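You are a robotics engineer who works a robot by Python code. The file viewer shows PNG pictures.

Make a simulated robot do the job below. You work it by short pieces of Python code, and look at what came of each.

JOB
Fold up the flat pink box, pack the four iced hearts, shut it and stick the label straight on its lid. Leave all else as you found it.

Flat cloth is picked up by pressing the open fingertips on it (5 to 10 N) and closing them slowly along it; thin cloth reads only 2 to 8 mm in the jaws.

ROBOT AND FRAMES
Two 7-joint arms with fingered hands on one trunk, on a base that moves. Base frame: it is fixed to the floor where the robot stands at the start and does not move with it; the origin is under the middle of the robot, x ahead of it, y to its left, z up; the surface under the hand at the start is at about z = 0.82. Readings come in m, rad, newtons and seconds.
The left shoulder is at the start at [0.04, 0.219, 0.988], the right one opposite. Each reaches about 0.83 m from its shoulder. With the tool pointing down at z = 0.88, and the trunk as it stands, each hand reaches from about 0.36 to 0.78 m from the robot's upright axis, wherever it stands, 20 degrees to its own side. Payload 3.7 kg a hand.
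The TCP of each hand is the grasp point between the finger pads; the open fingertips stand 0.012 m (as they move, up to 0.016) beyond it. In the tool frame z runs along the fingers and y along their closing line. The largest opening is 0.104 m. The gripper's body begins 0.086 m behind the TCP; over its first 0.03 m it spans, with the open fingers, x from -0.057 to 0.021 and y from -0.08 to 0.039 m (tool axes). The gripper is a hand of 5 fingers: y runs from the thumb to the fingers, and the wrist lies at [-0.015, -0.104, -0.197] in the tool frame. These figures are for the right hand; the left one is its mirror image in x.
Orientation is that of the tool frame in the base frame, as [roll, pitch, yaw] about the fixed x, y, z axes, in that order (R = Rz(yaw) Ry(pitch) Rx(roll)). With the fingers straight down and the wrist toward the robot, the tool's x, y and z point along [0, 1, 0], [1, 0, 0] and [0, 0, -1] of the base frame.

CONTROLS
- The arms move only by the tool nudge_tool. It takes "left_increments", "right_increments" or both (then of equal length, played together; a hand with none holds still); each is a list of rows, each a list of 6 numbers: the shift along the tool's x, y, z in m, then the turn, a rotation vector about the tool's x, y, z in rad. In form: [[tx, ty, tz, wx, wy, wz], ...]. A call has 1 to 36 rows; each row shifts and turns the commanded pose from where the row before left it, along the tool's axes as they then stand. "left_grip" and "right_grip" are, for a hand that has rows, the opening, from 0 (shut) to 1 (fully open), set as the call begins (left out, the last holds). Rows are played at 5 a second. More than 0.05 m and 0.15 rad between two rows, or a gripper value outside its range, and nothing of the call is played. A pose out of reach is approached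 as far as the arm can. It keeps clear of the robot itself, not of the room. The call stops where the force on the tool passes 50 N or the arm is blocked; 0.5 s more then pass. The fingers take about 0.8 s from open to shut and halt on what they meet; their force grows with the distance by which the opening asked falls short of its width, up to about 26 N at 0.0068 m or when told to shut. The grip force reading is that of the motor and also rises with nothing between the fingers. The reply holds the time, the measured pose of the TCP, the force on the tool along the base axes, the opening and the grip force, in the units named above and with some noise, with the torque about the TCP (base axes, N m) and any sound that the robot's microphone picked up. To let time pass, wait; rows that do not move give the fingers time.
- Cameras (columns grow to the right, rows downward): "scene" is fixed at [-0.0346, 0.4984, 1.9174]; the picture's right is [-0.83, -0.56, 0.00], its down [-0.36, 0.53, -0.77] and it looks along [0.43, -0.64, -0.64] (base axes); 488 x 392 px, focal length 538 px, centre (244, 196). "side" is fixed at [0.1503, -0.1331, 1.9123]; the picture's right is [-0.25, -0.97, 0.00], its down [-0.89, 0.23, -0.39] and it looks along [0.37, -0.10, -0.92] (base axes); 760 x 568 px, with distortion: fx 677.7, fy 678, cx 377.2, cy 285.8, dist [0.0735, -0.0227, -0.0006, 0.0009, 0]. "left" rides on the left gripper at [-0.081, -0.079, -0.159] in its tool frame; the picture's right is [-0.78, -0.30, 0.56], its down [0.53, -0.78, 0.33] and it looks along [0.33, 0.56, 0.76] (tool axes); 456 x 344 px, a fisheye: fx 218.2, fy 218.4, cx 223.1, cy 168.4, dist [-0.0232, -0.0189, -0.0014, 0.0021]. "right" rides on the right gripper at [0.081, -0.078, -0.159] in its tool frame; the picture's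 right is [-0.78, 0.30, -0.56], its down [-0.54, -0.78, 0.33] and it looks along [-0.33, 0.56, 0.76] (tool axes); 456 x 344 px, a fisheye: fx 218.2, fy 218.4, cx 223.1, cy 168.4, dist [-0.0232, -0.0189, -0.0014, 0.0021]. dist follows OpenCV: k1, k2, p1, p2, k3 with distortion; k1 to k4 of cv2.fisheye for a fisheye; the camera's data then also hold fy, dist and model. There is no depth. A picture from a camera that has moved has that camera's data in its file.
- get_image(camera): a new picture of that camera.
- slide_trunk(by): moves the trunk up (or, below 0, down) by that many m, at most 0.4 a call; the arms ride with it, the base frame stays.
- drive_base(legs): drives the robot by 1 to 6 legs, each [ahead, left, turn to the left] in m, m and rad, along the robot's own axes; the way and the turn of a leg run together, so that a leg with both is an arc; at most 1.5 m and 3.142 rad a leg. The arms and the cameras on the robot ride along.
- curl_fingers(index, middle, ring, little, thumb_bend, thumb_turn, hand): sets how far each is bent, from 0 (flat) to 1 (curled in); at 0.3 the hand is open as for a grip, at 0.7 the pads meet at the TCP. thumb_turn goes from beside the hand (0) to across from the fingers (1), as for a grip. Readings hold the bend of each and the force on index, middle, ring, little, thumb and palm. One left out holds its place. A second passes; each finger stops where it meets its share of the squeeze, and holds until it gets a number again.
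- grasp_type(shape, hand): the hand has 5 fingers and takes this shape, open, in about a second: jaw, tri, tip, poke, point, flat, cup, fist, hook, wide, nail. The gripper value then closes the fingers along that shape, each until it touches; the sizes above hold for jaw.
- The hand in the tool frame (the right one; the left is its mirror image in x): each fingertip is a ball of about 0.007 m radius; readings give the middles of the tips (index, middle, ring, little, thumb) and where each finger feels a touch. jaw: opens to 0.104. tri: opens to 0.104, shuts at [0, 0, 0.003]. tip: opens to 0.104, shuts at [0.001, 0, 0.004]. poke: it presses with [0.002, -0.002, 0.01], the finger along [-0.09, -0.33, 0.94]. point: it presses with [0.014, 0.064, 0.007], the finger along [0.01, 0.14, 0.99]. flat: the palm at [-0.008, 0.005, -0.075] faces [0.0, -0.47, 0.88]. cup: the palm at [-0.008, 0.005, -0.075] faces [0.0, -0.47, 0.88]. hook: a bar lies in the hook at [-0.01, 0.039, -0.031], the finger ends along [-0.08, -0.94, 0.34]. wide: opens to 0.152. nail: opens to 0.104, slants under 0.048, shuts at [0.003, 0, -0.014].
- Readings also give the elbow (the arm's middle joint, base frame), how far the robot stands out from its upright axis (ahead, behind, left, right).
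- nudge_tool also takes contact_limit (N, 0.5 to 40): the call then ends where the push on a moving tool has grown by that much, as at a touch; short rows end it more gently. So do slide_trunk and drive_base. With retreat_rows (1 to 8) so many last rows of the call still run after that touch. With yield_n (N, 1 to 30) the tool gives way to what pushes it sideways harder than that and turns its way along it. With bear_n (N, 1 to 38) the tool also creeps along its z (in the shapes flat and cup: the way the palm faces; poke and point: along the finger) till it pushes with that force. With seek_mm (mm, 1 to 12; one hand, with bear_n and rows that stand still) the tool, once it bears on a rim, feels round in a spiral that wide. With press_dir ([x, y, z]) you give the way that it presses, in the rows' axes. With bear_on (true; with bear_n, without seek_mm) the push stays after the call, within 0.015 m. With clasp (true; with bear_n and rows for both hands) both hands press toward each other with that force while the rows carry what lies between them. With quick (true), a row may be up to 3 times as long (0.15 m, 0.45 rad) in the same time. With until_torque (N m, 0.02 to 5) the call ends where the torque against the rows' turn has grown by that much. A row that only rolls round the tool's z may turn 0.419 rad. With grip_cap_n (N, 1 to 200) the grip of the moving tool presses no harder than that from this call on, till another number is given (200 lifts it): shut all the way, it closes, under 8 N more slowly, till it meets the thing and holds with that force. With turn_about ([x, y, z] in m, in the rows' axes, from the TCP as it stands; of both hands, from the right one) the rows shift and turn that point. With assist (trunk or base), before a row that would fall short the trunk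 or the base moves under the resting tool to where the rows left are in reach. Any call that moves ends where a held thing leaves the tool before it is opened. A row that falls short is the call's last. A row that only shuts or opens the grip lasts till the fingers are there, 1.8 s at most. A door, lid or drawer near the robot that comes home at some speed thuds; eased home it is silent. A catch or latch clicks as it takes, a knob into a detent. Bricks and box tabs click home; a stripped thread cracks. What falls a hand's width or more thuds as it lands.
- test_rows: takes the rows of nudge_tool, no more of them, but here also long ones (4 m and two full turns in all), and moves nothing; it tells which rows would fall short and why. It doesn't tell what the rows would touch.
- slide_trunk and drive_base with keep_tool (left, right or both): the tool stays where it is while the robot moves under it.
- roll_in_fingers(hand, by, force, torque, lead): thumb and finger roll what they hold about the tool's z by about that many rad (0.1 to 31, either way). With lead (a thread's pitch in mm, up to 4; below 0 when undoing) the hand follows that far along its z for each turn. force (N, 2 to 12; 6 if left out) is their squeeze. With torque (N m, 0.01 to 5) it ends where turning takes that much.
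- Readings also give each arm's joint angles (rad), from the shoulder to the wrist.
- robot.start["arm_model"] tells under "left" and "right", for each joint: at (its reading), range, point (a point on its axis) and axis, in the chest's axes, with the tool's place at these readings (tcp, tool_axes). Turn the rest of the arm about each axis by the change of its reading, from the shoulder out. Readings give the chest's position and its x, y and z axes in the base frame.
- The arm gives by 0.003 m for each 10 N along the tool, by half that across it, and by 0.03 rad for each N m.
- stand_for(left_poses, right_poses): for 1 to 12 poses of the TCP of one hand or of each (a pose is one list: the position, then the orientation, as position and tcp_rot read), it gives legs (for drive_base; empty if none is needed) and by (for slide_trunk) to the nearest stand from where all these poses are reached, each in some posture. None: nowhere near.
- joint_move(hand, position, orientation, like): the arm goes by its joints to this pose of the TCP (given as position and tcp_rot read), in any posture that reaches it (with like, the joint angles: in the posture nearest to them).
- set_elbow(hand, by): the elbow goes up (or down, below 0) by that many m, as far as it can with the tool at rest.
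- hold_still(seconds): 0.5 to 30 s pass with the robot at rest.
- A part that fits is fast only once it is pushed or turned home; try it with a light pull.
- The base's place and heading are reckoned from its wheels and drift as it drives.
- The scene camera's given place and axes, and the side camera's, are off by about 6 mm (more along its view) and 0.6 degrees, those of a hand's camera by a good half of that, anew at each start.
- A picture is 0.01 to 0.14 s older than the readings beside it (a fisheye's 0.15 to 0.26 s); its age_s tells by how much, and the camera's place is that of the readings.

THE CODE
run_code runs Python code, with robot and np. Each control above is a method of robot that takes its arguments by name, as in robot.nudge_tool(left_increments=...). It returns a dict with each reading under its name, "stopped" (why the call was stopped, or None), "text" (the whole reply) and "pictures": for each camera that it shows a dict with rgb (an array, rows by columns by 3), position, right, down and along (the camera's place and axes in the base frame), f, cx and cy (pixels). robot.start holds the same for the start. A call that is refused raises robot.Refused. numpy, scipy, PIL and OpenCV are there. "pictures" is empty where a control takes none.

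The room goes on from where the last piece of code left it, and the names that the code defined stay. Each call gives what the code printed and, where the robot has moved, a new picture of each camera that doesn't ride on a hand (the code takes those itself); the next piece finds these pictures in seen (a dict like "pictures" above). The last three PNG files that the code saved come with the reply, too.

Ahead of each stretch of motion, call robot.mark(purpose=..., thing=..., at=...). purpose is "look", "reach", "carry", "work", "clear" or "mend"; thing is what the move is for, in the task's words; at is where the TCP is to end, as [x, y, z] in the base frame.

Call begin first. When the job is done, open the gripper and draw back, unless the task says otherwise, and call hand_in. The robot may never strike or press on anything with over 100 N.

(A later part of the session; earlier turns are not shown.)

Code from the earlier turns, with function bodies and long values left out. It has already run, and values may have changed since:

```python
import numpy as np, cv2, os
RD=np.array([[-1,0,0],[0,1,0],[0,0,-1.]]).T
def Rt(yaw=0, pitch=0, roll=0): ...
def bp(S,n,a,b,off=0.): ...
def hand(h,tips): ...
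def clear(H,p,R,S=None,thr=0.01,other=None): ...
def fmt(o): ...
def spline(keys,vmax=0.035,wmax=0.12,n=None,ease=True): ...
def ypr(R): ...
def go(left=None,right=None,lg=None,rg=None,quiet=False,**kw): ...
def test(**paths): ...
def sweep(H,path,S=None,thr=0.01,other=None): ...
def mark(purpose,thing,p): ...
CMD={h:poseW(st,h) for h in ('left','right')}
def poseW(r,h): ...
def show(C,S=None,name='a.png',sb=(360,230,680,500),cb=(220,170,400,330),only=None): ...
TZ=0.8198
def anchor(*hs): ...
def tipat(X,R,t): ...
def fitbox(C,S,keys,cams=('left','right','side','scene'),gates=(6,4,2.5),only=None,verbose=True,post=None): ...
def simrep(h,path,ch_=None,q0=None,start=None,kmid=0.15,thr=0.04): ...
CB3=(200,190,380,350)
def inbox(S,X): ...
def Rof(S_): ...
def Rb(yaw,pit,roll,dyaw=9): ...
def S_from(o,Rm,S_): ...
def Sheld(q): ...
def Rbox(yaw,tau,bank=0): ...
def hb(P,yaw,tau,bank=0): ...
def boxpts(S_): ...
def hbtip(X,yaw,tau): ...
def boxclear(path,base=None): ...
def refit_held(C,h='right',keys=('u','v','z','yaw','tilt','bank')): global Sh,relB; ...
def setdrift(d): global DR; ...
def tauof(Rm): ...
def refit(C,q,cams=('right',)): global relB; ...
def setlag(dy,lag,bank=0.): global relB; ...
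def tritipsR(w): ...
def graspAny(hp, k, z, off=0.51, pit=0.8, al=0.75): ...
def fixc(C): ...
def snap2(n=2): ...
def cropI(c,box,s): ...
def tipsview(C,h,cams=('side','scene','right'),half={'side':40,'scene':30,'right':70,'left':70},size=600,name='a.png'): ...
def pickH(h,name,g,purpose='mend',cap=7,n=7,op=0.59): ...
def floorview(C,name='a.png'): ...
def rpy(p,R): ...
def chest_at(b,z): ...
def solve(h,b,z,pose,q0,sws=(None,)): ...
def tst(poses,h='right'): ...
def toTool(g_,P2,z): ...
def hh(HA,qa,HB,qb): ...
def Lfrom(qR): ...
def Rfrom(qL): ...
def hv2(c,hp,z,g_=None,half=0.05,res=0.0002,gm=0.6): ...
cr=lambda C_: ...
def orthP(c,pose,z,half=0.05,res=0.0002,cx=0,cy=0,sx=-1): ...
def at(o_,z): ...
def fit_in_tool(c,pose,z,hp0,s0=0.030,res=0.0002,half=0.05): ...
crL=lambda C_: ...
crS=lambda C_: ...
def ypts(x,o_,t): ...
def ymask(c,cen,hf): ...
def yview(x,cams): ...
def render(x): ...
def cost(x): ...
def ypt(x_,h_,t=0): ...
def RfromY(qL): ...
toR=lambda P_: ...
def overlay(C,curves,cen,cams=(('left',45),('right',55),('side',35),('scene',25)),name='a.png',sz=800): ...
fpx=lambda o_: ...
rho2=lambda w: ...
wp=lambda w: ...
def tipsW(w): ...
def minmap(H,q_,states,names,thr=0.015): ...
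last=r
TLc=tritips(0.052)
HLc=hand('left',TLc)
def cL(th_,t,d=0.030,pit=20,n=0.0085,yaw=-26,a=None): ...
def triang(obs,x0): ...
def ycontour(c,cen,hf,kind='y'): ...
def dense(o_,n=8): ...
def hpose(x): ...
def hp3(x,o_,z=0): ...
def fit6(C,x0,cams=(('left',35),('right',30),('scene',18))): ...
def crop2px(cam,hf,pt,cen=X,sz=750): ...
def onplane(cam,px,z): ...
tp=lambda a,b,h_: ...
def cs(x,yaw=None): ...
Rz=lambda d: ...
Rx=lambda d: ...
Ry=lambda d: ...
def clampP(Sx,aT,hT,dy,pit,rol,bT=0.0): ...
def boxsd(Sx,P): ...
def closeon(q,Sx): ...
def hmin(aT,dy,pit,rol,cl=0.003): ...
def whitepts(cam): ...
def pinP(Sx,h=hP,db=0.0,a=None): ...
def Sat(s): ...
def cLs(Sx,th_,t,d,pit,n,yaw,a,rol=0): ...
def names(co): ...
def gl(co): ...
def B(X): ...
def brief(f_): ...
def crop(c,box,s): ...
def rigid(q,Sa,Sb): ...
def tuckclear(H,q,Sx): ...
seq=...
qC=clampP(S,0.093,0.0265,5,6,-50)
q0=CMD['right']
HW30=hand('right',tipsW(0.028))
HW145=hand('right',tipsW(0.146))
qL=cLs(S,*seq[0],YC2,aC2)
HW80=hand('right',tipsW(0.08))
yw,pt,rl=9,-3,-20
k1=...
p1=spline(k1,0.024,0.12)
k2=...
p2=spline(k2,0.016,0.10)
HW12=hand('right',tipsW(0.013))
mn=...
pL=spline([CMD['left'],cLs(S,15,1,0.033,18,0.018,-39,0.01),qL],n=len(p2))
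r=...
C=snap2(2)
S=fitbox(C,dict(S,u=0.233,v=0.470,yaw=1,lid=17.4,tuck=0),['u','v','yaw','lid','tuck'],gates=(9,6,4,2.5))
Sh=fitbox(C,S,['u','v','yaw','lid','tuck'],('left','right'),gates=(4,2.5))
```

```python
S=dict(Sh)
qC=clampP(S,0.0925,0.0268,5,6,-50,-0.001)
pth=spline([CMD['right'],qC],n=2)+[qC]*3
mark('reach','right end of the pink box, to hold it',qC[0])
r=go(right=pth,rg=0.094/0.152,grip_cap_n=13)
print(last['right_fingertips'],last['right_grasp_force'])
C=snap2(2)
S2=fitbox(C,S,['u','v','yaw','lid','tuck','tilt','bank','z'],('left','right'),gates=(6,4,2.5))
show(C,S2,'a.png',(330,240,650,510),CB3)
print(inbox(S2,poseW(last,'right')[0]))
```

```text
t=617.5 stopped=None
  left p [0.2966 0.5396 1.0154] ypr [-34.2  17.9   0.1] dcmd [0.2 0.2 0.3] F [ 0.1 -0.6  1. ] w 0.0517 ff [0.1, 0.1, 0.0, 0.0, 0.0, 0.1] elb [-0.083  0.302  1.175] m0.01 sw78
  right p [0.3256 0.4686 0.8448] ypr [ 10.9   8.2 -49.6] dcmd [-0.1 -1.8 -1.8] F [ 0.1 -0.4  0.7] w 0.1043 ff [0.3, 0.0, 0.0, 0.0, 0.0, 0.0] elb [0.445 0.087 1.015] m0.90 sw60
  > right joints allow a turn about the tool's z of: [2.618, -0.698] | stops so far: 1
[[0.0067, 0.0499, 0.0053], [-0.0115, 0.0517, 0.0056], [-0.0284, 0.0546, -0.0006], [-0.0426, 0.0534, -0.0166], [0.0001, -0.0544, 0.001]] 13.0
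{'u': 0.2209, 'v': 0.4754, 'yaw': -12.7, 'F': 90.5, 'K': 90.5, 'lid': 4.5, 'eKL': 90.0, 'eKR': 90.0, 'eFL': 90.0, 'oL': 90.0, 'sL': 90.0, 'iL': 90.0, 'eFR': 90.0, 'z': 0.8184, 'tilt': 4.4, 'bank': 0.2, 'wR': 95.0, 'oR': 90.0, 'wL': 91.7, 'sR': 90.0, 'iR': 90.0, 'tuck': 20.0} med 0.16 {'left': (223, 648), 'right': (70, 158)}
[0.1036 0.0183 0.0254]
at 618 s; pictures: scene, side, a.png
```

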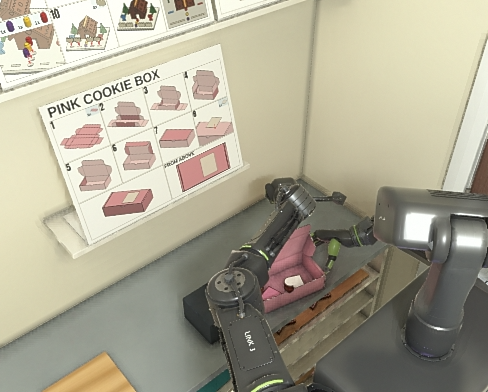

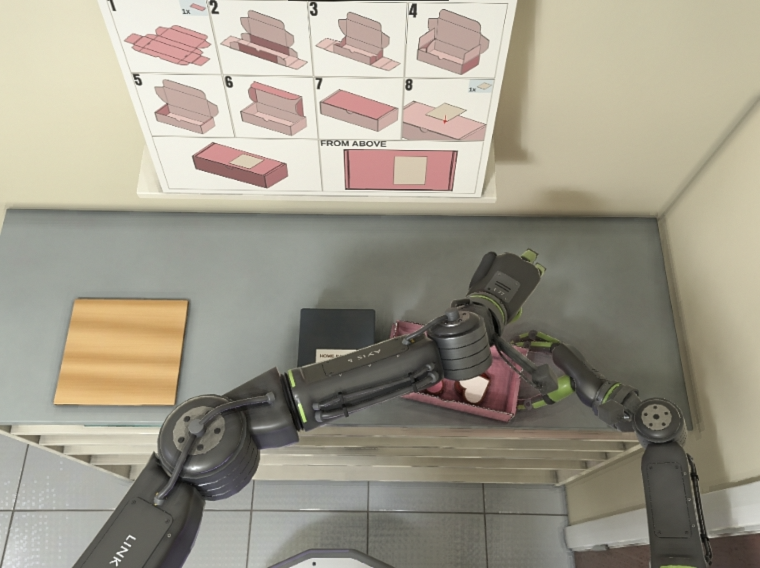

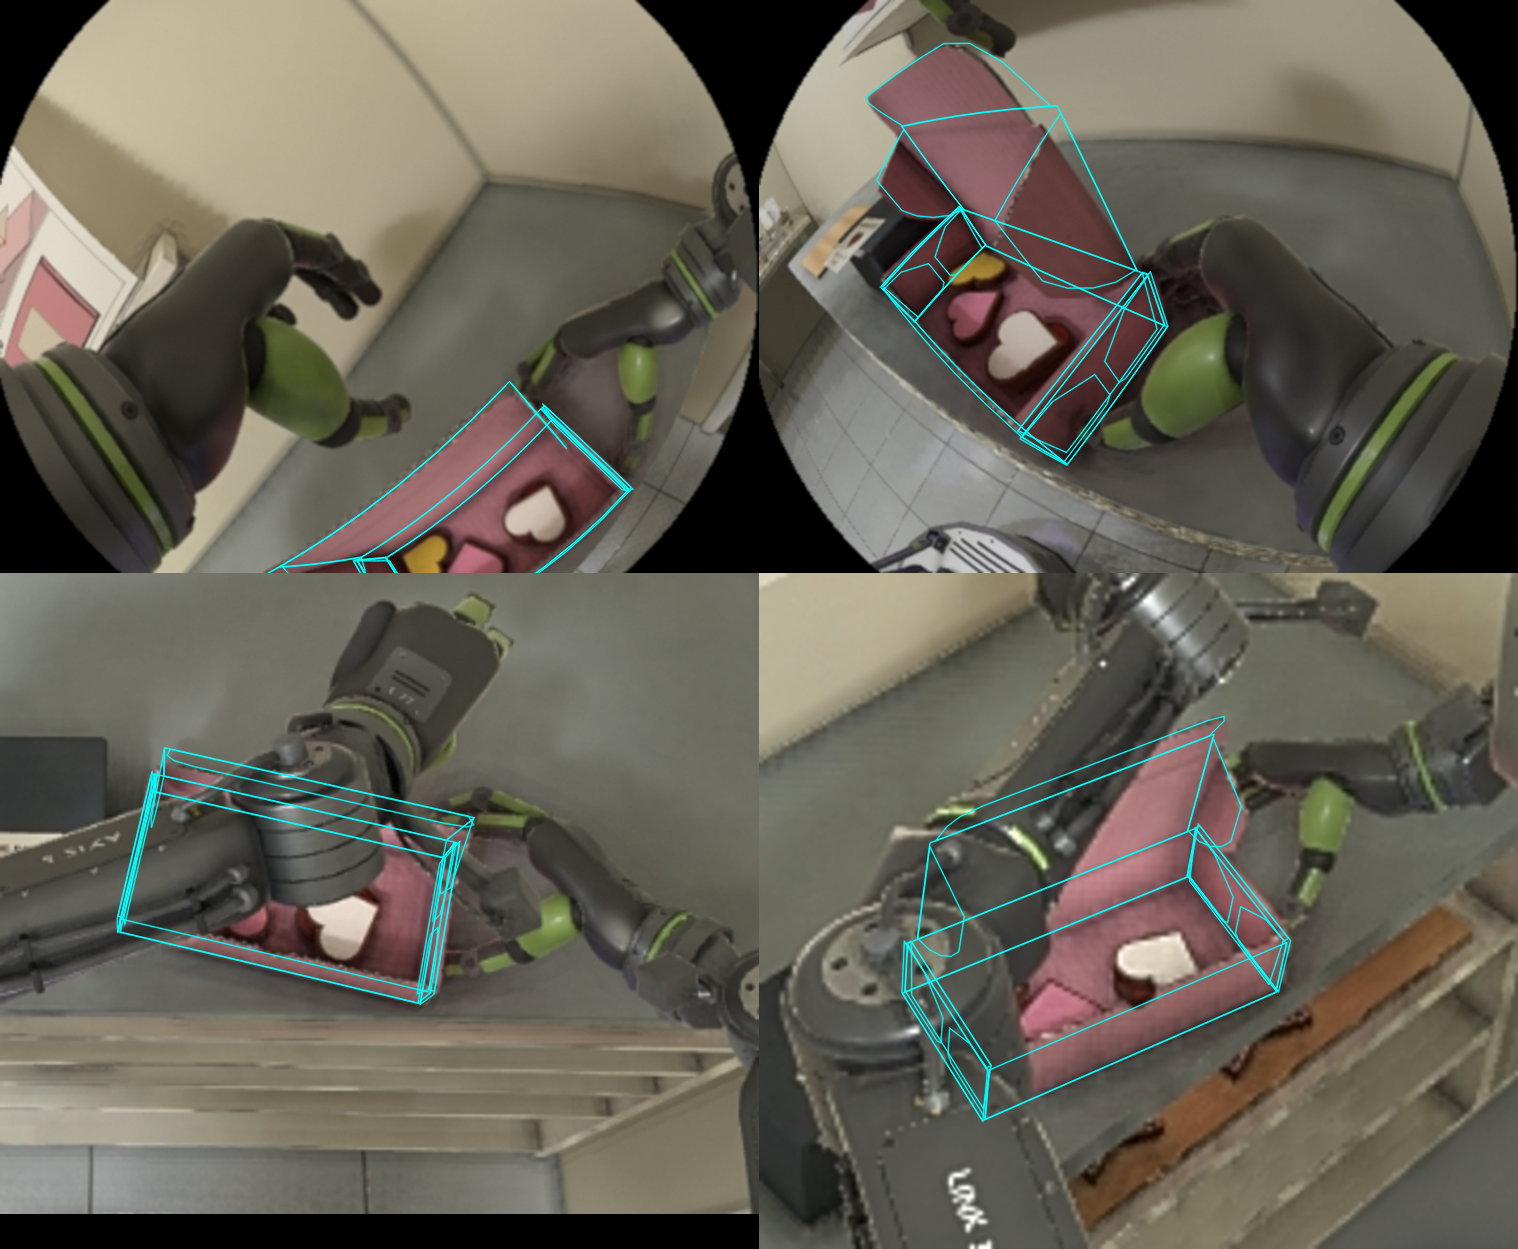

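```python
C=snap2(2)
S=fitbox(C,dict(S,u=0.221,v=0.471,yaw=-12.7,lid=17.3,tuck=0),['u','v','yaw','lid','tuck'],gates=(9,6,4,2.5))
Sh=fitbox(C,S,['u','v','yaw','lid','tuck'],('left','right'),gates=(4,2.5))
show(C,S,'a.png',(330,240,650,510),CB3)
for nm,(a_,b_) in dict(FL=(-.1055,-.0515),FR=(.1055,-.0515),BL=(-.1055,.0515),BR=(.1055,.0515)).items(): print(nm,bp(S,'base',a_,b_,0).round(3))
print(fmt(clear(hand('right',tipsW(0.094)),*poseW(last,'right'),S,0.012)))
```

```text
{'u': 0.2216, 'v': 0.4729, 'yaw': -13.3, 'F': 90.5, 'K': 90.5, 'lid': 15.0, 'eKL': 90.0, 'eKR': 90.0, 'eFL': 90.0, 'oL': 90.0, 'sL': 90.0, 'iL': 90.0, 'eFR': 90.0, 'z': 0.8206, 'tilt': 0.0, 'bank': 0.0, 'wR': 95.0, 'oR': 90.0, 'wL': 91.7, 'sR': 90.0, 'iR': 90.0, 'tuck': 3.5} med 0.25 {'left': (169, 565), 'right': (157, 220), 'side': (115, 2740), 'scene': (57, 1260)}
{'u': 0.2216, 'v': 0.4731, 'yaw': -13.4, 'F': 90.5, 'K': 90.5, 'lid': 14.9, 'eKL': 90.0, 'eKR': 90.0, 'eFL': 90.0, 'oL': 90.0, 'sL': 90.0, 'iL': 90.0, 'eFR': 90.0, 'z': 0.8206, 'tilt': 0.0, 'bank': 0.0, 'wR': 95.0, 'oR': 90.0, 'wL': 91.7, 'sR': 90.0, 'iR': 90.0, 'tuck': 3.8} med 0.19 {'left': (169, 565), 'right': (157, 220)}
FL [0.107 0.447 0.821]
FR [0.312 0.399 0.821]
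BL [0.131 0.547 0.821]
BR [0.336 0.499 0.821]
K/index:10 counter/little:3 counter/ring:2 counter/thumb:12 eFR/thumb:6 iR/thumb:8 oR/index1:12 oR/thumb:4
at 618 s; pictures: a.png
```

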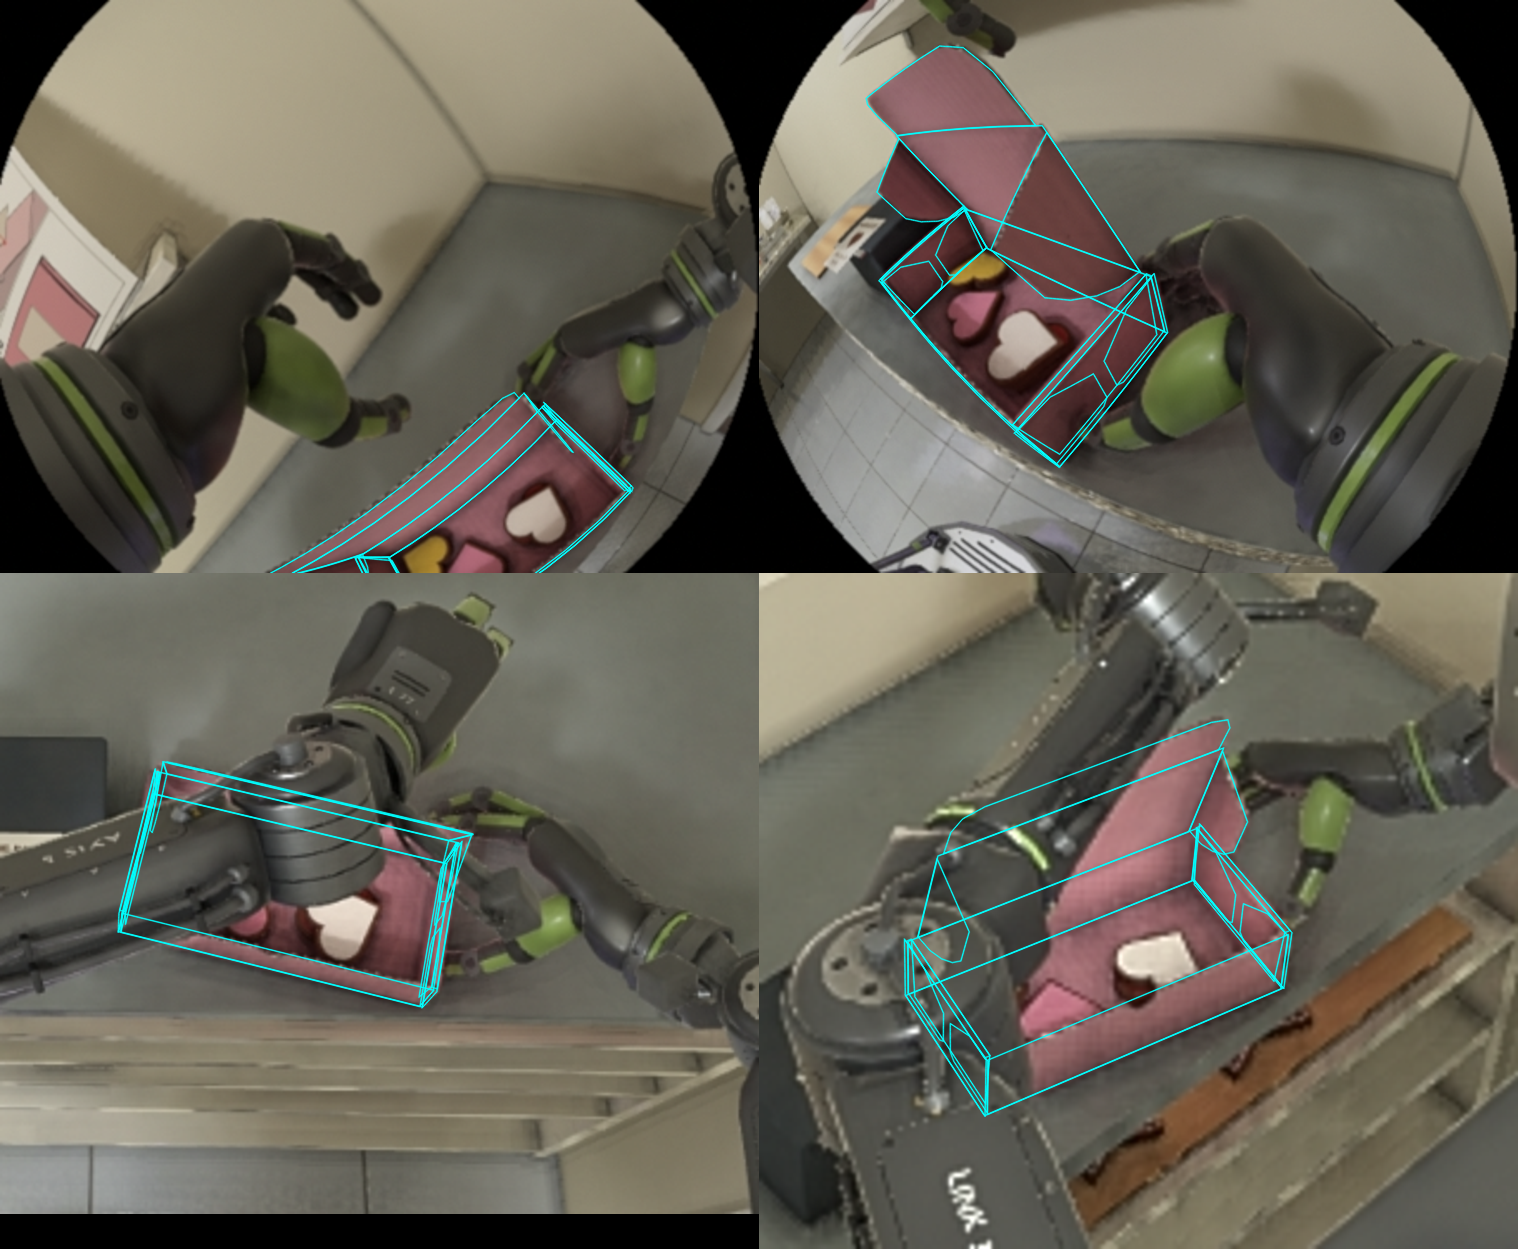

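```python
S=dict(S,lid=16,tuck=2)
def boxpt(Sx,a_,b_,h_):
    p_=bp(Sx,'base',a_,b_,0); return np.array([p_[0],p_[1],TZ+h_])
TR12=tipsW(0.012)
def frontP(Sx,gap=0.0,pit=45,a_=0.003,h_=0.036,dy=0):
    R_=Rz(Sx['yaw']+dy)@Rx(pit)@RD
    return tipat(boxpt(Sx,a_,-0.0523-0.009-gap,h_),R_,np.array([0,TR12[0][1],0.0045]))
Sf=dict(S,u=S['u']+0.028*np.sin(np.radians(11)),v=S['v']+0.028*np.cos(np.radians(11)),yaw=-9)
for pit_ in (30,40,50):
    qF=frontP(Sf,0,pit_); qF0=frontP(S,0.012,pit_)
    mid=(np.array([0.335,0.385,0.872]),Rt(0,pit_*0.7,-18))
    print(pit_,qF[0].round(3),tst([(CMD['right'][0]+[0.025,0,0.02],CMD['right'][1]),mid,qF0,qF],'right').split('\n')[0][:250])
    for th_ in (50,60,70,78):
        print('    ',th_,fmt({k_:v for k_,v in clear(HW12,*qF,dict(Sf,lid=th_,tuck=4),0.02).items() if k_[0] in('lid','tuck')}))
def backP(Sx,w=0.08,lean=10,a_=0.01,gap=0.0,h_=0.036,dy=0):
    R_=Rz(Sx['yaw'])@Rx(lean)@Rz(90+dy)@RD
    return boxpt(Sx,a_,0.0523+0.0075+gap,h_),R_
qB=backP(Sf); print(np.round(ypr(qB[1]),1),qB[1][:,2].round(2))
print(tst([(CMD['right'][0]+[0.025,0,0.04],CMD['right'][1]),(qB[0]+[0.08,0.02,0.04],Rt(50,0,-15)),qB],'right').split('\n')[0][:250])
```

```text
30 [0.218 0.426 0.853] every row is in reach
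     50 
     60 lid/little:20 lid/little1:20 lid/middle:17 lid/middle1:15 lid/ring:16 lid/ring1:16 tuck/index1:7 tuck/little:14 tuck/little1:8 tuck/middle:17 tuck/middle1:2 tuck/palm:5 tuck/ring:16 tuck/ring1:4
     70 lid/index:6 lid/index1:6 lid/little:9 lid/little1:9 lid/middle:-1 lid/middle1:-1 lid/ring:-1 lid/ring1:-1 tuck/index:3 tuck/index1:-10 tuck/little:-6 tuck/little1:-10 tuck/middle:-1 tuck/middle1:-10 tuck/palm:0 tuck/ring:-2 tuck/ring1:-9
     78 lid/index:-1 lid/index1:-1 lid/little:10 lid/little1:11 lid/middle:-8 lid/middle1:-5 lid/ring:-4 lid/ring1:-1 tuck/index:-7 tuck/index1:-7 tuck/little:-7 tuck/little1:3 tuck/middle:-9 tuck/middle1:-5 tuck/palm:17 tuck/ring:-8 tuck/ring1:-3
40 [0.218 0.427 0.851] every row is in reach
     50 
     60 lid/middle:18 lid/middle1:18 lid/ring:20 lid/ring1:20 tuck/index1:18 tuck/little:19 tuck/little1:18 tuck/middle:18 tuck/middle1:12 tuck/palm:19 tuck/ring:18 tuck/ring1:15
     70 lid/index:11 lid/index1:11 lid/little:17 lid/little1:17 lid/middle:2 lid/middle1:2 lid/ring:5 lid/ring1:5 tuck/index:4 tuck/index1:-7 tuck/little:-3 tuck/little1:-7 tuck/middle:-1 tuck/middle1:-10 tuck/palm:6 tuck/ring:-2 tuck/ring1:-10
     78 lid/index:5 lid/index1:6 lid/little:17 lid/little1:17 lid/middle:-2 lid/middle1:-1 lid/ring:3 lid/ring1:4 tuck/index:-8 tuck/index1:-8 tuck/little:-9 tuck/little1:1 tuck/middle:-9 tuck/middle1:-4 tuck/palm:14 tuck/ring:-7 tuck/ring1:-2
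50 [0.218 0.428 0.849] every row is in reach
     50 
     60 
     70 lid/index:17 lid/index1:17 lid/middle:8 lid/middle1:8 lid/ring:13 lid/ring1:13 tuck/index:6 tuck/index1:2 tuck/little:1 tuck/little1:1 tuck/middle:0 tuck/middle1:-4 tuck/palm:16 tuck/ring:0 tuck/ring1:-2
     78 lid/index:11 lid/index1:12 lid/middle:4 lid/middle1:6 lid/ring:9 lid/ring1:11 tuck/index:-9 tuck/index1:-9 tuck/little:-7 tuck/little1:-2 tuck/middle:-9 tuck/middle1:-4 tuck/palm:16 tuck/ring:-8 tuck/ring1:-3
[81.  0. 10.] [ 0.03  0.17 -0.98]
right hand would fall short: row 3 (row 3: the arm would meet the other arm; short by 0.037 m and 0.279 rad; the last pose is in reach with the trunk moved by -0.15 m; with assist the robot looks for a place from which the rows are in reach)
at 618 s; pictures: scene, side
```

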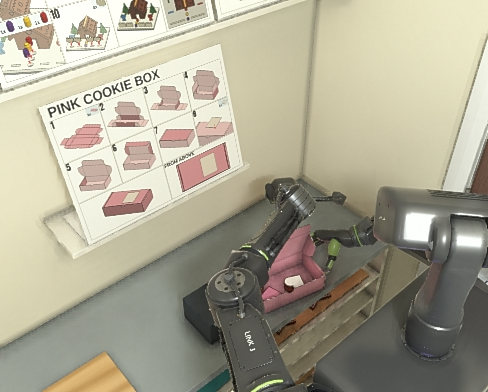

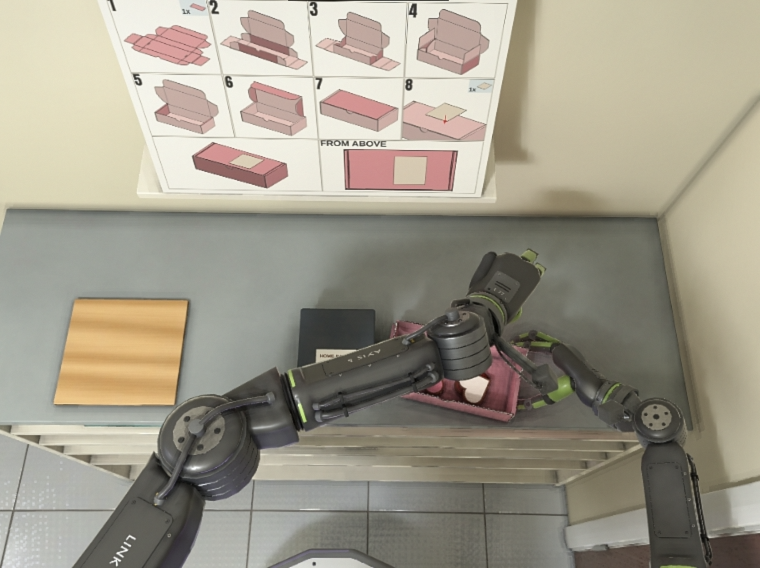

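```python
NAIL=np.array([[0.0046,-0.0044,0.009],[-0.0046,-0.0044,0.009]])
def nsup(R_,d_): 
    dt=R_.T@d_; return max(0.0072,(NAIL@dt).max())+0.0008
def onpanel(Sx,pan,th_,t,a_,s_,R_,gap=0.0):
    Sy=dict(Sx,lid=th_,tuck=t); b0=(0.1008 if pan=='lid' else 0.2003)+s_
    X=bp(Sy,pan,a_,b0,0); nrm=bp(Sy,pan,a_,b0,-1)-X
    return tipat(X+nrm*(nsup(R_,-nrm)+gap),R_,TLc[4])
def lidL(Sx,th_,gap=0.0,r_=0.09,pit=12,yw=-28,a_=0.008,t=3):
    R_=Rt(Sx['yaw']+yw,pit,0); q_=onpanel(Sx,'lid',th_,t,a_,r_,R_,gap)
    for it in range(3):
        c_=[v for k_,v in clear(HLc,*q_,dict(Sx,lid=th_,tuck=t),0.03).items() if k_[0] in('lid','tuck')]
        e=gap+0.0003-min(c_) if c_ else 0
        if e>1e-4:
            Sy=dict(Sx,lid=th_); nrm=bp(Sy,'lid',0,0.15,-1)-bp(Sy,'lid',0,0.15,0); q_=(q_[0]+nrm*e,q_[1])
    return q_
qF=frontP(Sf,0,43)
ths=[16,22,28,34,40,48,56,62]
pl=[lidL(Sf,16,0.008)]+[lidL(Sf,t_) for t_ in ths]
for t_,q_ in zip([16]+ths,pl): print(t_,q_[0].round(3),inbox(Sf,q_[0]+q_[1]@TLc[4]).round(3),fmt(clear(HLc,*q_,dict(Sf,lid=t_,tuck=3),0.012)),hh(HW12,qF,HLc,q_))
print(tst([(pl[0][0]+[0,0.005,0.04],pl[0][1])]+pl,'left').split('\n')[0][:250])
qB=backP(Sf)
HW80=hand('right',tipsW(0.08))
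for x_ in seq[5:]:
    q_=cLs(Sf,*x_,-28,0.0); print(x_[:2],hh(HW80,qB,HLc,q_),fmt(clear(HW80,*qB,dict(Sf,lid=x_[0],tuck=x_[1]),0.008)))
```

```text
16 [0.262 0.574 0.973] [0.008 0.049 0.143] tuck/thumb:10 tuck/thumb1:8 (np.float64(107.1), 'middle1', 'thumb')
16 [0.261 0.566 0.971] [0.008 0.041 0.14 ] lid/thumb:7 tuck/thumb:2 tuck/thumb1:0 (np.float64(99.4), 'middle1', 'thumb')
22 [0.259 0.553 0.968] [0.008 0.027 0.137] lid/thumb:3 tuck/thumb:2 tuck/thumb1:0 (np.float64(86.1), 'middle1', 'thumb')
28 [0.257 0.542 0.963] [0.008 0.016 0.133] lid/thumb:1 tuck/thumb:2 tuck/thumb1:3 (np.float64(74.8), 'middle1', 'thumb')
34 [0.256 0.534 0.96 ] [0.008 0.008 0.129] lid/thumb:2 tuck/thumb:3 tuck/thumb1:8 (np.float64(66.2), 'middle1', 'thumb')
40 [0.255 0.526 0.955] [0.008 0.001 0.124] lid/thumb:3 tuck/thumb:5 (np.float64(57.4), 'middle1', 'thumb')
48 [0.253 0.517 0.948] [ 0.008 -0.009  0.117] lid/thumb:3 tuck/thumb:6 (np.float64(45.4), 'middle1', 'thumb')
56 [0.252 0.508 0.939] [ 0.008 -0.018  0.108] lid/thumb:4 tuck/thumb:7 (np.float64(33.2), 'middle1', 'thumb')
62 [0.251 0.502 0.932] [ 0.008 -0.023  0.101] lid/thumb:4 tuck/thumb:7 (np.float64(24.1), 'middle1', 'thumb')
every row is in reach
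(88, 8) (np.float64(24.3), 'palm', 'middle1') K/index:-9 K/index1:8 K/thumb:-3 lid/index:-7 lid/index1:7 lid/thumb:-3
(88, 32) (np.float64(28.9), 'thumb1', 'middle1') K/index:-9 K/index1:8 K/thumb:-3 lid/index:-7 lid/index1:7 lid/thumb:-3
(87, 45) (np.float64(29.4), 'palm', 'middle1') K/index:-9 K/index1:8 K/thumb:-3 lid/index:-7 lid/index1:7 lid/thumb:-3
(85, 60) (np.float64(27.5), 'palm', 'middle1') K/index:-9 K/index1:8 K/thumb:-3 lid/index:-7 lid/index1:7 lid/thumb:-3
(81, 74) (np.float64(22.5), 'palm', 'middle1') K/index:-9 K/index1:8 K/thumb:-3 lid/index:-7 lid/index1:6 lid/thumb:-3
(77, 82) (np.float64(17.9), 'palm', 'middle1') K/index:-9 K/index1:8 K/thumb:-3 lid/index:-7 lid/index1:6 lid/thumb:-3
(68, 93) (np.float64(10.0), 'palm', 'middle1') K/index:-9 K/index1:8 K/thumb:-3 lid/index:-8 lid/index1:4 lid/thumb:-3
(60, 105) (np.float64(0.5), 'palm', 'middle1') K/index:-9 K/index1:8 K/thumb:-3 lid/index:-8 lid/index1:3 lid/thumb:-3
(67, 108) (np.float64(-4.7), 'palm', 'middle1') K/index:-9 K/index1:8 K/thumb:-3 lid/index:-8 lid/index1:4 lid/thumb:-3
at 618 s; pictures: scene, side
```

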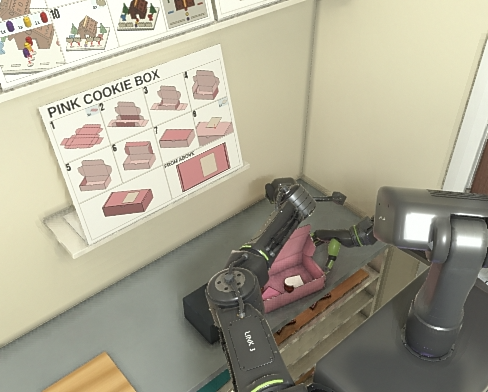

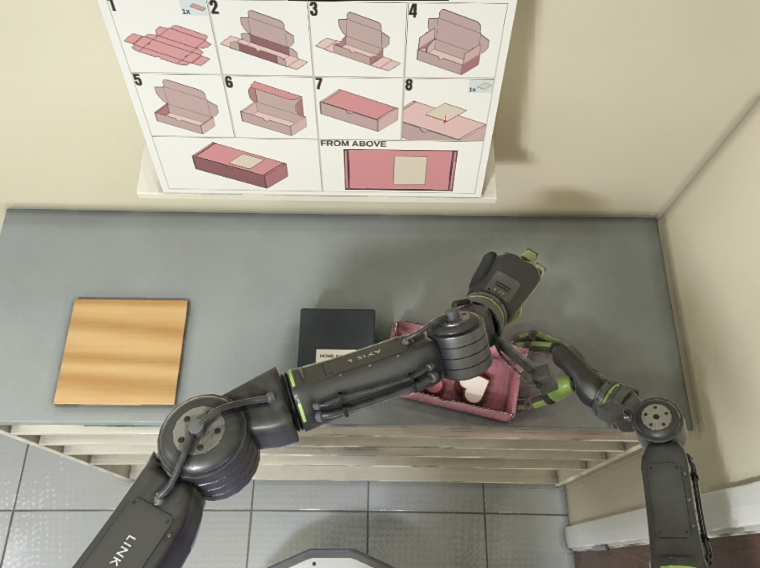

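```python
anchor('right','left')
q0=CMD['right']; PIT=43
mid=(np.array([0.345,0.372,0.880]),Rt(0,28,-20))
k1=[q0,(q0[0]+[0.026,-0.006,0.016],Rt(9,11,-45)),(np.array([0.356,0.415,0.876]),Rt(4,20,-31)),mid]
p1=spline(k1,0.028,0.13)
qa=frontP(S,0.016,PIT)
k2=[mid,(np.array([0.285,0.362,0.872]),Rt(-6,37,-8)),(qa[0]+[0.008,-0.012,0.004],qa[1]),frontP(S,0.003,PIT)]
p2=spline(k2,0.026,0.13)
p3=spline([p2[-1],frontP(Sf,0,PIT)],0.008,0.05)
HW94=hand('right',tipsW(0.094)); HW50=hand('right',tipsW(0.05))
print(len(p1),len(p2),len(p3)); sweep(HW94,p1,S,0.015); sweep(HW94,p2[:2],S,0.015); sweep(HW50,p2[:4],S,0.015); sweep(HW12,p2,S,0.012)
print(test(right=p1+p2+p3)); simrep('right',p1+p2+p3)
qL=lidL(Sf,16,0.008)
pL=spline([CMD['left'],(np.array([0.272,0.572,1.005]),Rt(-36,14,0)),qL],n=len(p1))
sweep(HLc,pL,S,0.015); sweep(HLc,pL[-3:],Sf,0.015); print(test(left=pL,right=p1))
print(min(hh(HW94,a_,HLc,b_) for a_,b_ in zip(p1,pL)))
```

```text
7 8 5
clear(7 rows): K/index:11@1 counter/little:13@0 counter/ring:11@0 eKR/index:11@1 iR/index:12@1 lid/index:13@0 oR/index:9@1 sR/index:11@1 wR/index:14@0
clear(2 rows): 
clear(4 rows): F/index:15@1 F/middle:12@2 eFR/middle:14@2 iR/index:14@1 iR/middle:12@2 oR/index:13@1 oR/middle:11@2 oR/ring:14@2 sR/index:13@1 sR/middle:12@2
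clear(8 rows): F/index:6@7 F/middle:2@7 F/ring:6@7
test: every row is in reach
right fingertips at the last pose, as now bent (base frame): [[0.399, -0.329, 0.881], [0.393, -0.344, 0.882], [0.386, -0.36, 0.888], [0.368, -0.368, 0.898], [0.33, -0.305, 0.814]]
None
right margin 0.06@14 links: frame:33@1 | end elbow [ 0.163 -0.075  0.929] q [-0.37 -0.17  0.06  2.   -0.22 -0.22  0.09]
clear(7 rows): 
clear(3 rows): lid/thumb:15@2 tuck/thumb:10@2 tuck/thumb1:8@2
test: every row is in reach
left fingertips at the last pose, as now bent (base frame): [[0.506, -0.428, 0.977], [0.519, -0.417, 0.976], [0.5, -0.366, 1.027], [0.507, -0.358, 1.032], [0.472, -0.371, 0.963]]
right fingertips at the last pose, as now bent (base frame): [[0.32, -0.44, 0.9], [0.317, -0.456, 0.895], [0.314, -0.473, 0.895], [0.299, -0.489, 0.901], [0.238, -0.408, 0.855]]
None
(np.float64(126.0), 'index1', 'thumb')
at 618 s; pictures: scene, side
```

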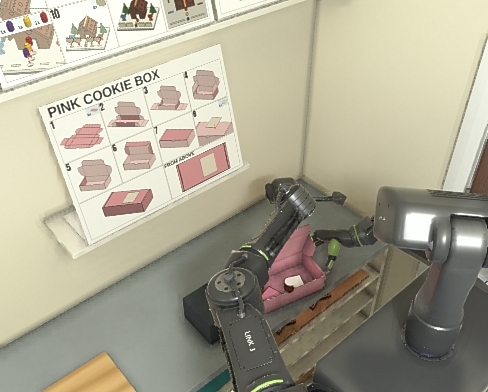

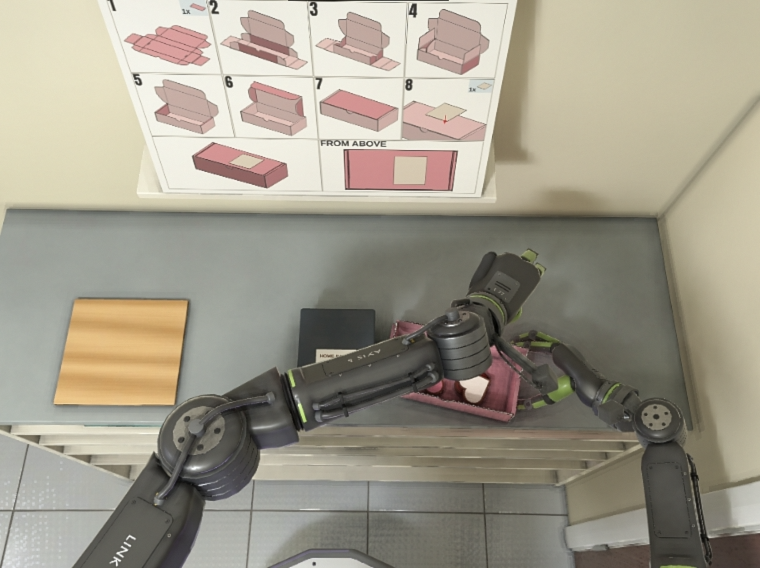

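```python
mark('mend','pink box, to push it back from the edge and stop it there',p2[-1][0])
r=go(right=p1,left=pL,quiet=True)
if not r['stopped']:
    r=go(right=p2,rg=0.012/0.152,grip_cap_n=200)
C=snap2(2)
S2=fitbox(C,S,['u','v','yaw','lid','tuck'],gates=(6,4,2.5))
show(C,S2,'a.png',(330,240,650,510),CB3)
print(last['right_fingertips'],inbox(S2,poseW(last,'right')[0]+poseW(last,'right')[1]@np.array(last['right_fingertips'][1])))
```

```text
t=618.6 stopped=stopped in row 1 (right hand): the held thing left the tool; the commanded pose is now the measured one
  left p [0.2962 0.5397 1.0154] ypr [-34.3  17.9   0.3] dcmd [ 33.8 -34.2  42.2] F [-0.1 -0.3 -0.2] w 0.0517 ff [0.0, 0.0, 0.0, 0.0, 0.1, 0.1] elb [-0.083  0.302  1.175] m0.01 sw78
  right p [0.325  0.4689 0.8452] ypr [ 11.    8.3 -49.7] dcmd [-20.   96.9 -34.8] F [-0.  -0.2  0.4] w 0.095 ff [0.0, 0.0, 0.1, 0.0, 0.0, 0.0] elb [0.445 0.087 1.015] m0.91 sw60
  > left joints allow a turn about the tool's z of: [0.524, 0.0] | right joints allow a turn about the tool's z of: [2.618, -0.698] | stops so far: 1 | stopped in row 1 (right hand): the held thing left the tool; the commanded pose is now the measured one
{'u': 0.2213, 'v': 0.4731, 'yaw': -13.5, 'F': 90.5, 'K': 90.5, 'lid': 15.6, 'eKL': 90.0, 'eKR': 90.0, 'eFL': 90.0, 'oL': 90.0, 'sL': 90.0, 'iL': 90.0, 'eFR': 90.0, 'z': 0.8206, 'tilt': 0.0, 'bank': 0.0, 'wR': 95.0, 'oR': 90.0, 'wL': 91.7, 'sR': 90.0, 'iR': 90.0, 'tuck': 1.4} med 0.26 {'left': (178, 591), 'right': (126, 186), 'side': (108, 2712), 'scene': (55, 1335)}
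[[0.0064, 0.0544, 0.0038], [-0.0108, 0.0546, 0.0041], [-0.0281, 0.0552, -0.0008], [-0.0429, 0.0525, -0.0155], [0.0, -0.0556, 0.003]] [0.0882 0.074  0.0188]
at 619 s; pictures: scene, side, a.png
```

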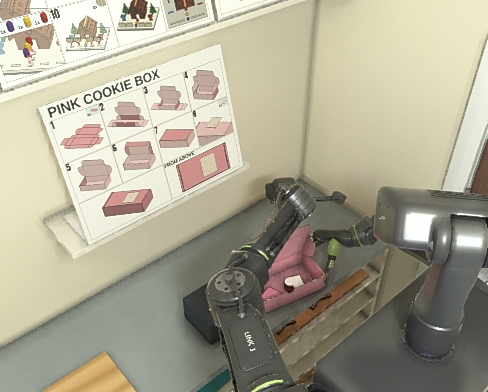

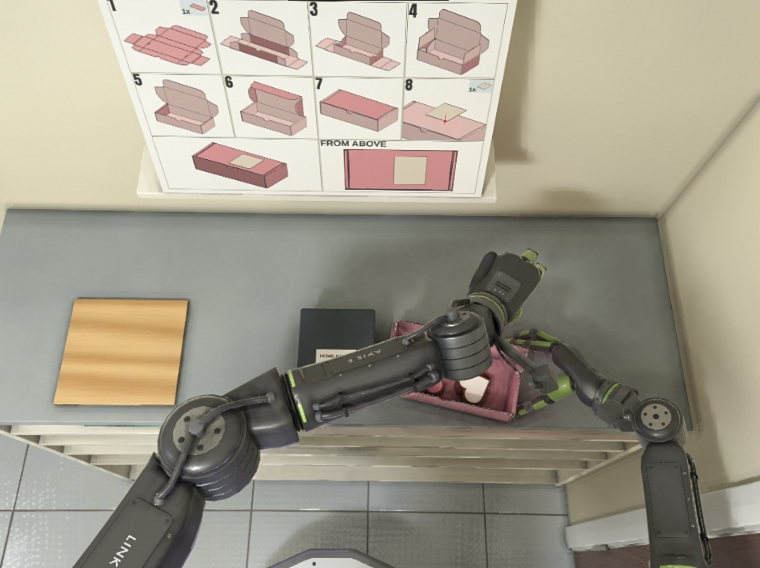

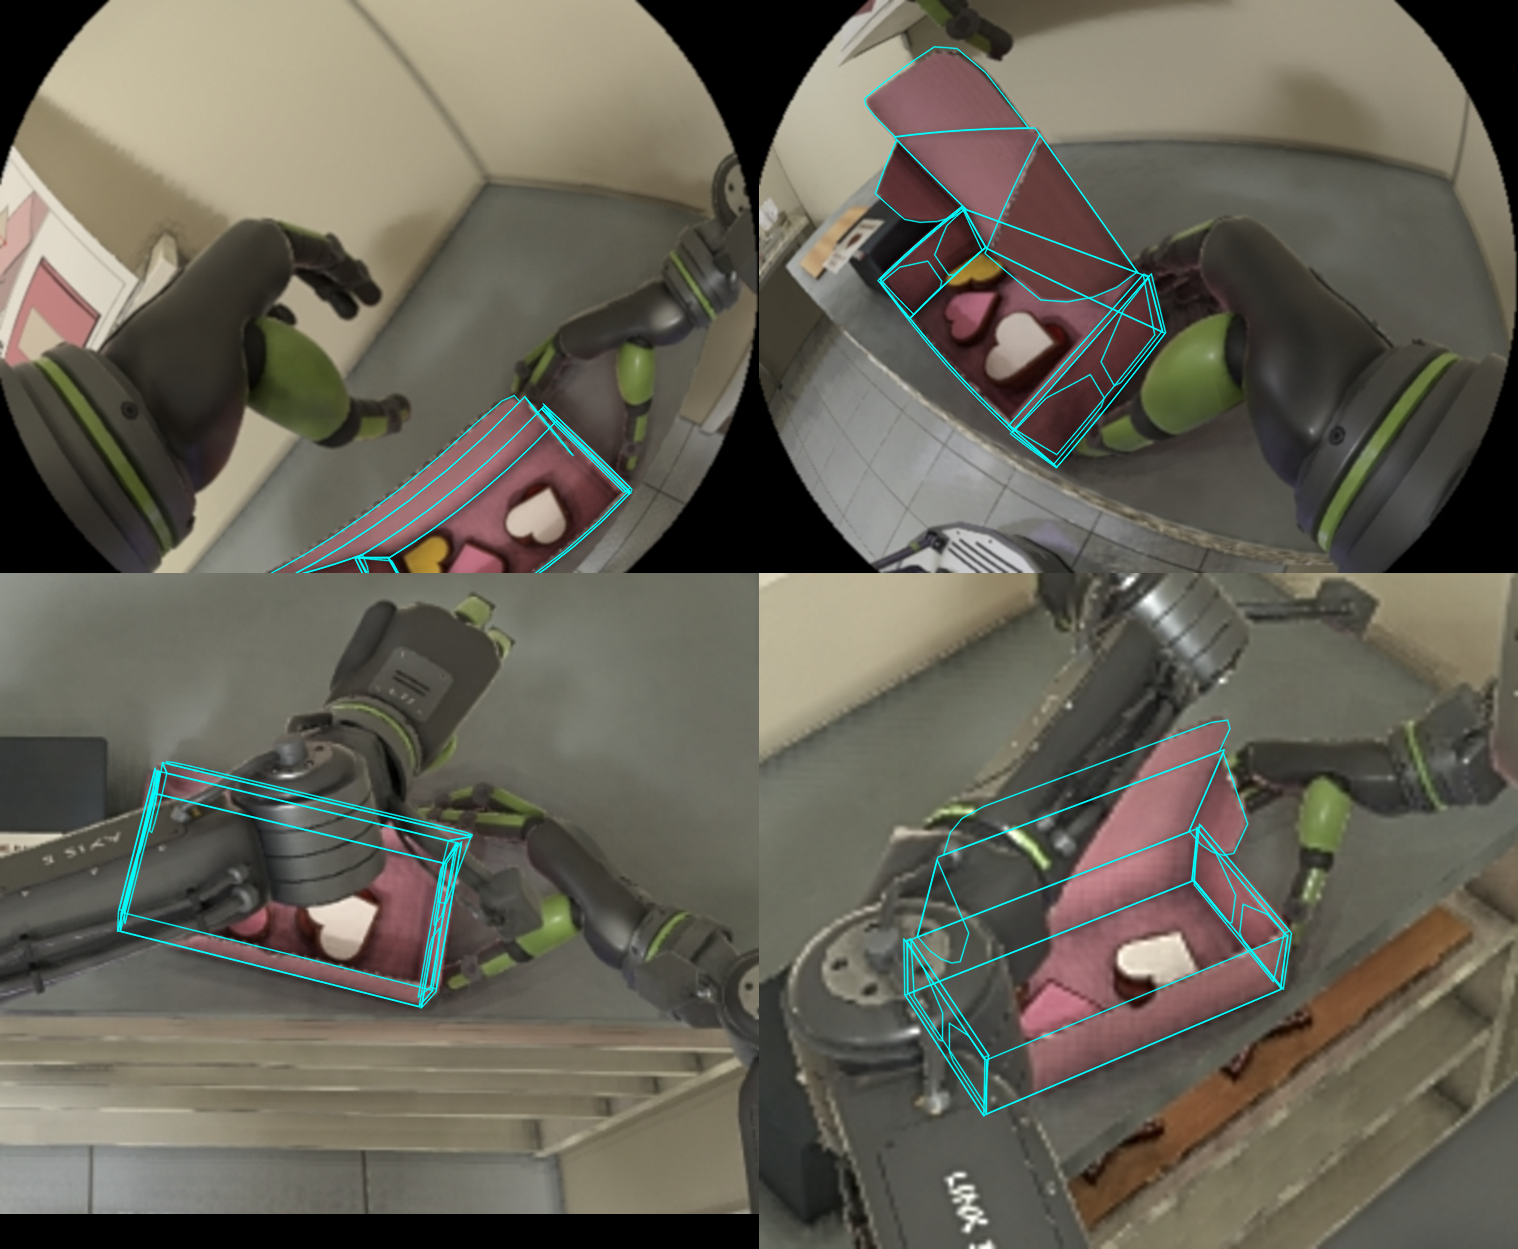

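```python
anchor('left','right')
r=go(right=p1,left=pL,quiet=True)
if not r['stopped']:
    r=go(right=p2,rg=0.012/0.152,grip_cap_n=200)
C=snap2(2)
S2=fitbox(C,S,['u','v','yaw','lid','tuck'],gates=(6,4,2.5))
show(C,S2,'a.png',(330,240,650,510),CB3)
print(last['right_fingertips'],inbox(S2,poseW(last,'right')[0]+poseW(last,'right')[1]@np.array(last['right_fingertips'][1])))
```

```text
t=620.6 stopped=None
  left p [0.263  0.5742 0.9716] ypr [-37.   12.2  -0.2] dcmd [ 0.6  0.3 -1.6] F [-0.2 -0.6 -0.2] w 0.0517 ff [0.0, 0.1, 0.0, 0.0, 0.0, 0.0] elb [-0.078  0.298  1.175] m0.00 sw83
  right p [0.3458 0.3713 0.8798] ypr [  0.1  28.1 -19.9] dcmd [ 0.8 -0.7 -0.2] F [0.1 0.5 1. ] w 0.095 ff [0.1, 0.0, 0.0, 0.0, 0.0, 0.1] elb [ 0.416 -0.102  1.011] m0.43 sw63
  > left joints allow a turn about the tool's z of: [0.175, 0.0] | right joints allow a turn about the tool's z of: [1.571, -4.887] | stops so far: 1
t=624.0 stopped=None
  left p [0.2632 0.5738 0.9719] ypr [-37.   12.4  -0.2] dcmd [ 0.8 -0.2 -1.3] F [0.1 0.5 0.2] w 0.0517 ff [0.0, 0.0, 0.0, 0.0, 0.1, 0.0] elb [-0.082  0.296  1.175] m0.00 sw83
  right p [0.2057 0.3962 0.8485] ypr [-13.3  42.9  -0.2] dcmd [-1.1 -1.2 -1.7] F [ 0.3 -0.4  0.5] w 0.0132 ff [0.0, 0.1, 0.0, 0.0, 0.0, 0.0] elb [ 0.287 -0.079  0.934] m0.46 sw10
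  > right joints allow a turn about the tool's z of: [0.698, -5.411] | stops so far: 1
{'u': 0.2203, 'v': 0.4724, 'yaw': -13.4, 'F': 90.5, 'K': 90.5, 'lid': 14.5, 'eKL': 90.0, 'eKR': 90.0, 'eFL': 90.0, 'oL': 90.0, 'sL': 90.0, 'iL': 90.0, 'eFR': 90.0, 'z': 0.8206, 'tilt': 0.0, 'bank': 0.0, 'wR': 95.0, 'oR': 90.0, 'wL': 91.7, 'sR': 90.0, 'iR': 90.0, 'tuck': 4.5} med 0.23 {'left': (174, 386), 'right': (168, 263), 'side': (140, 2775), 'scene': (110, 1368)}
[[0.0061, 0.013, 0.0027], [-0.0111, 0.0131, 0.0031], [-0.0267, 0.0139, 0.0006], [-0.0436, 0.0157, -0.0121], [0.0001, -0.015, 0.0033]] [ 0.0146 -0.0658  0.0345]
at 624 s; pictures: scene, side, a.png
```

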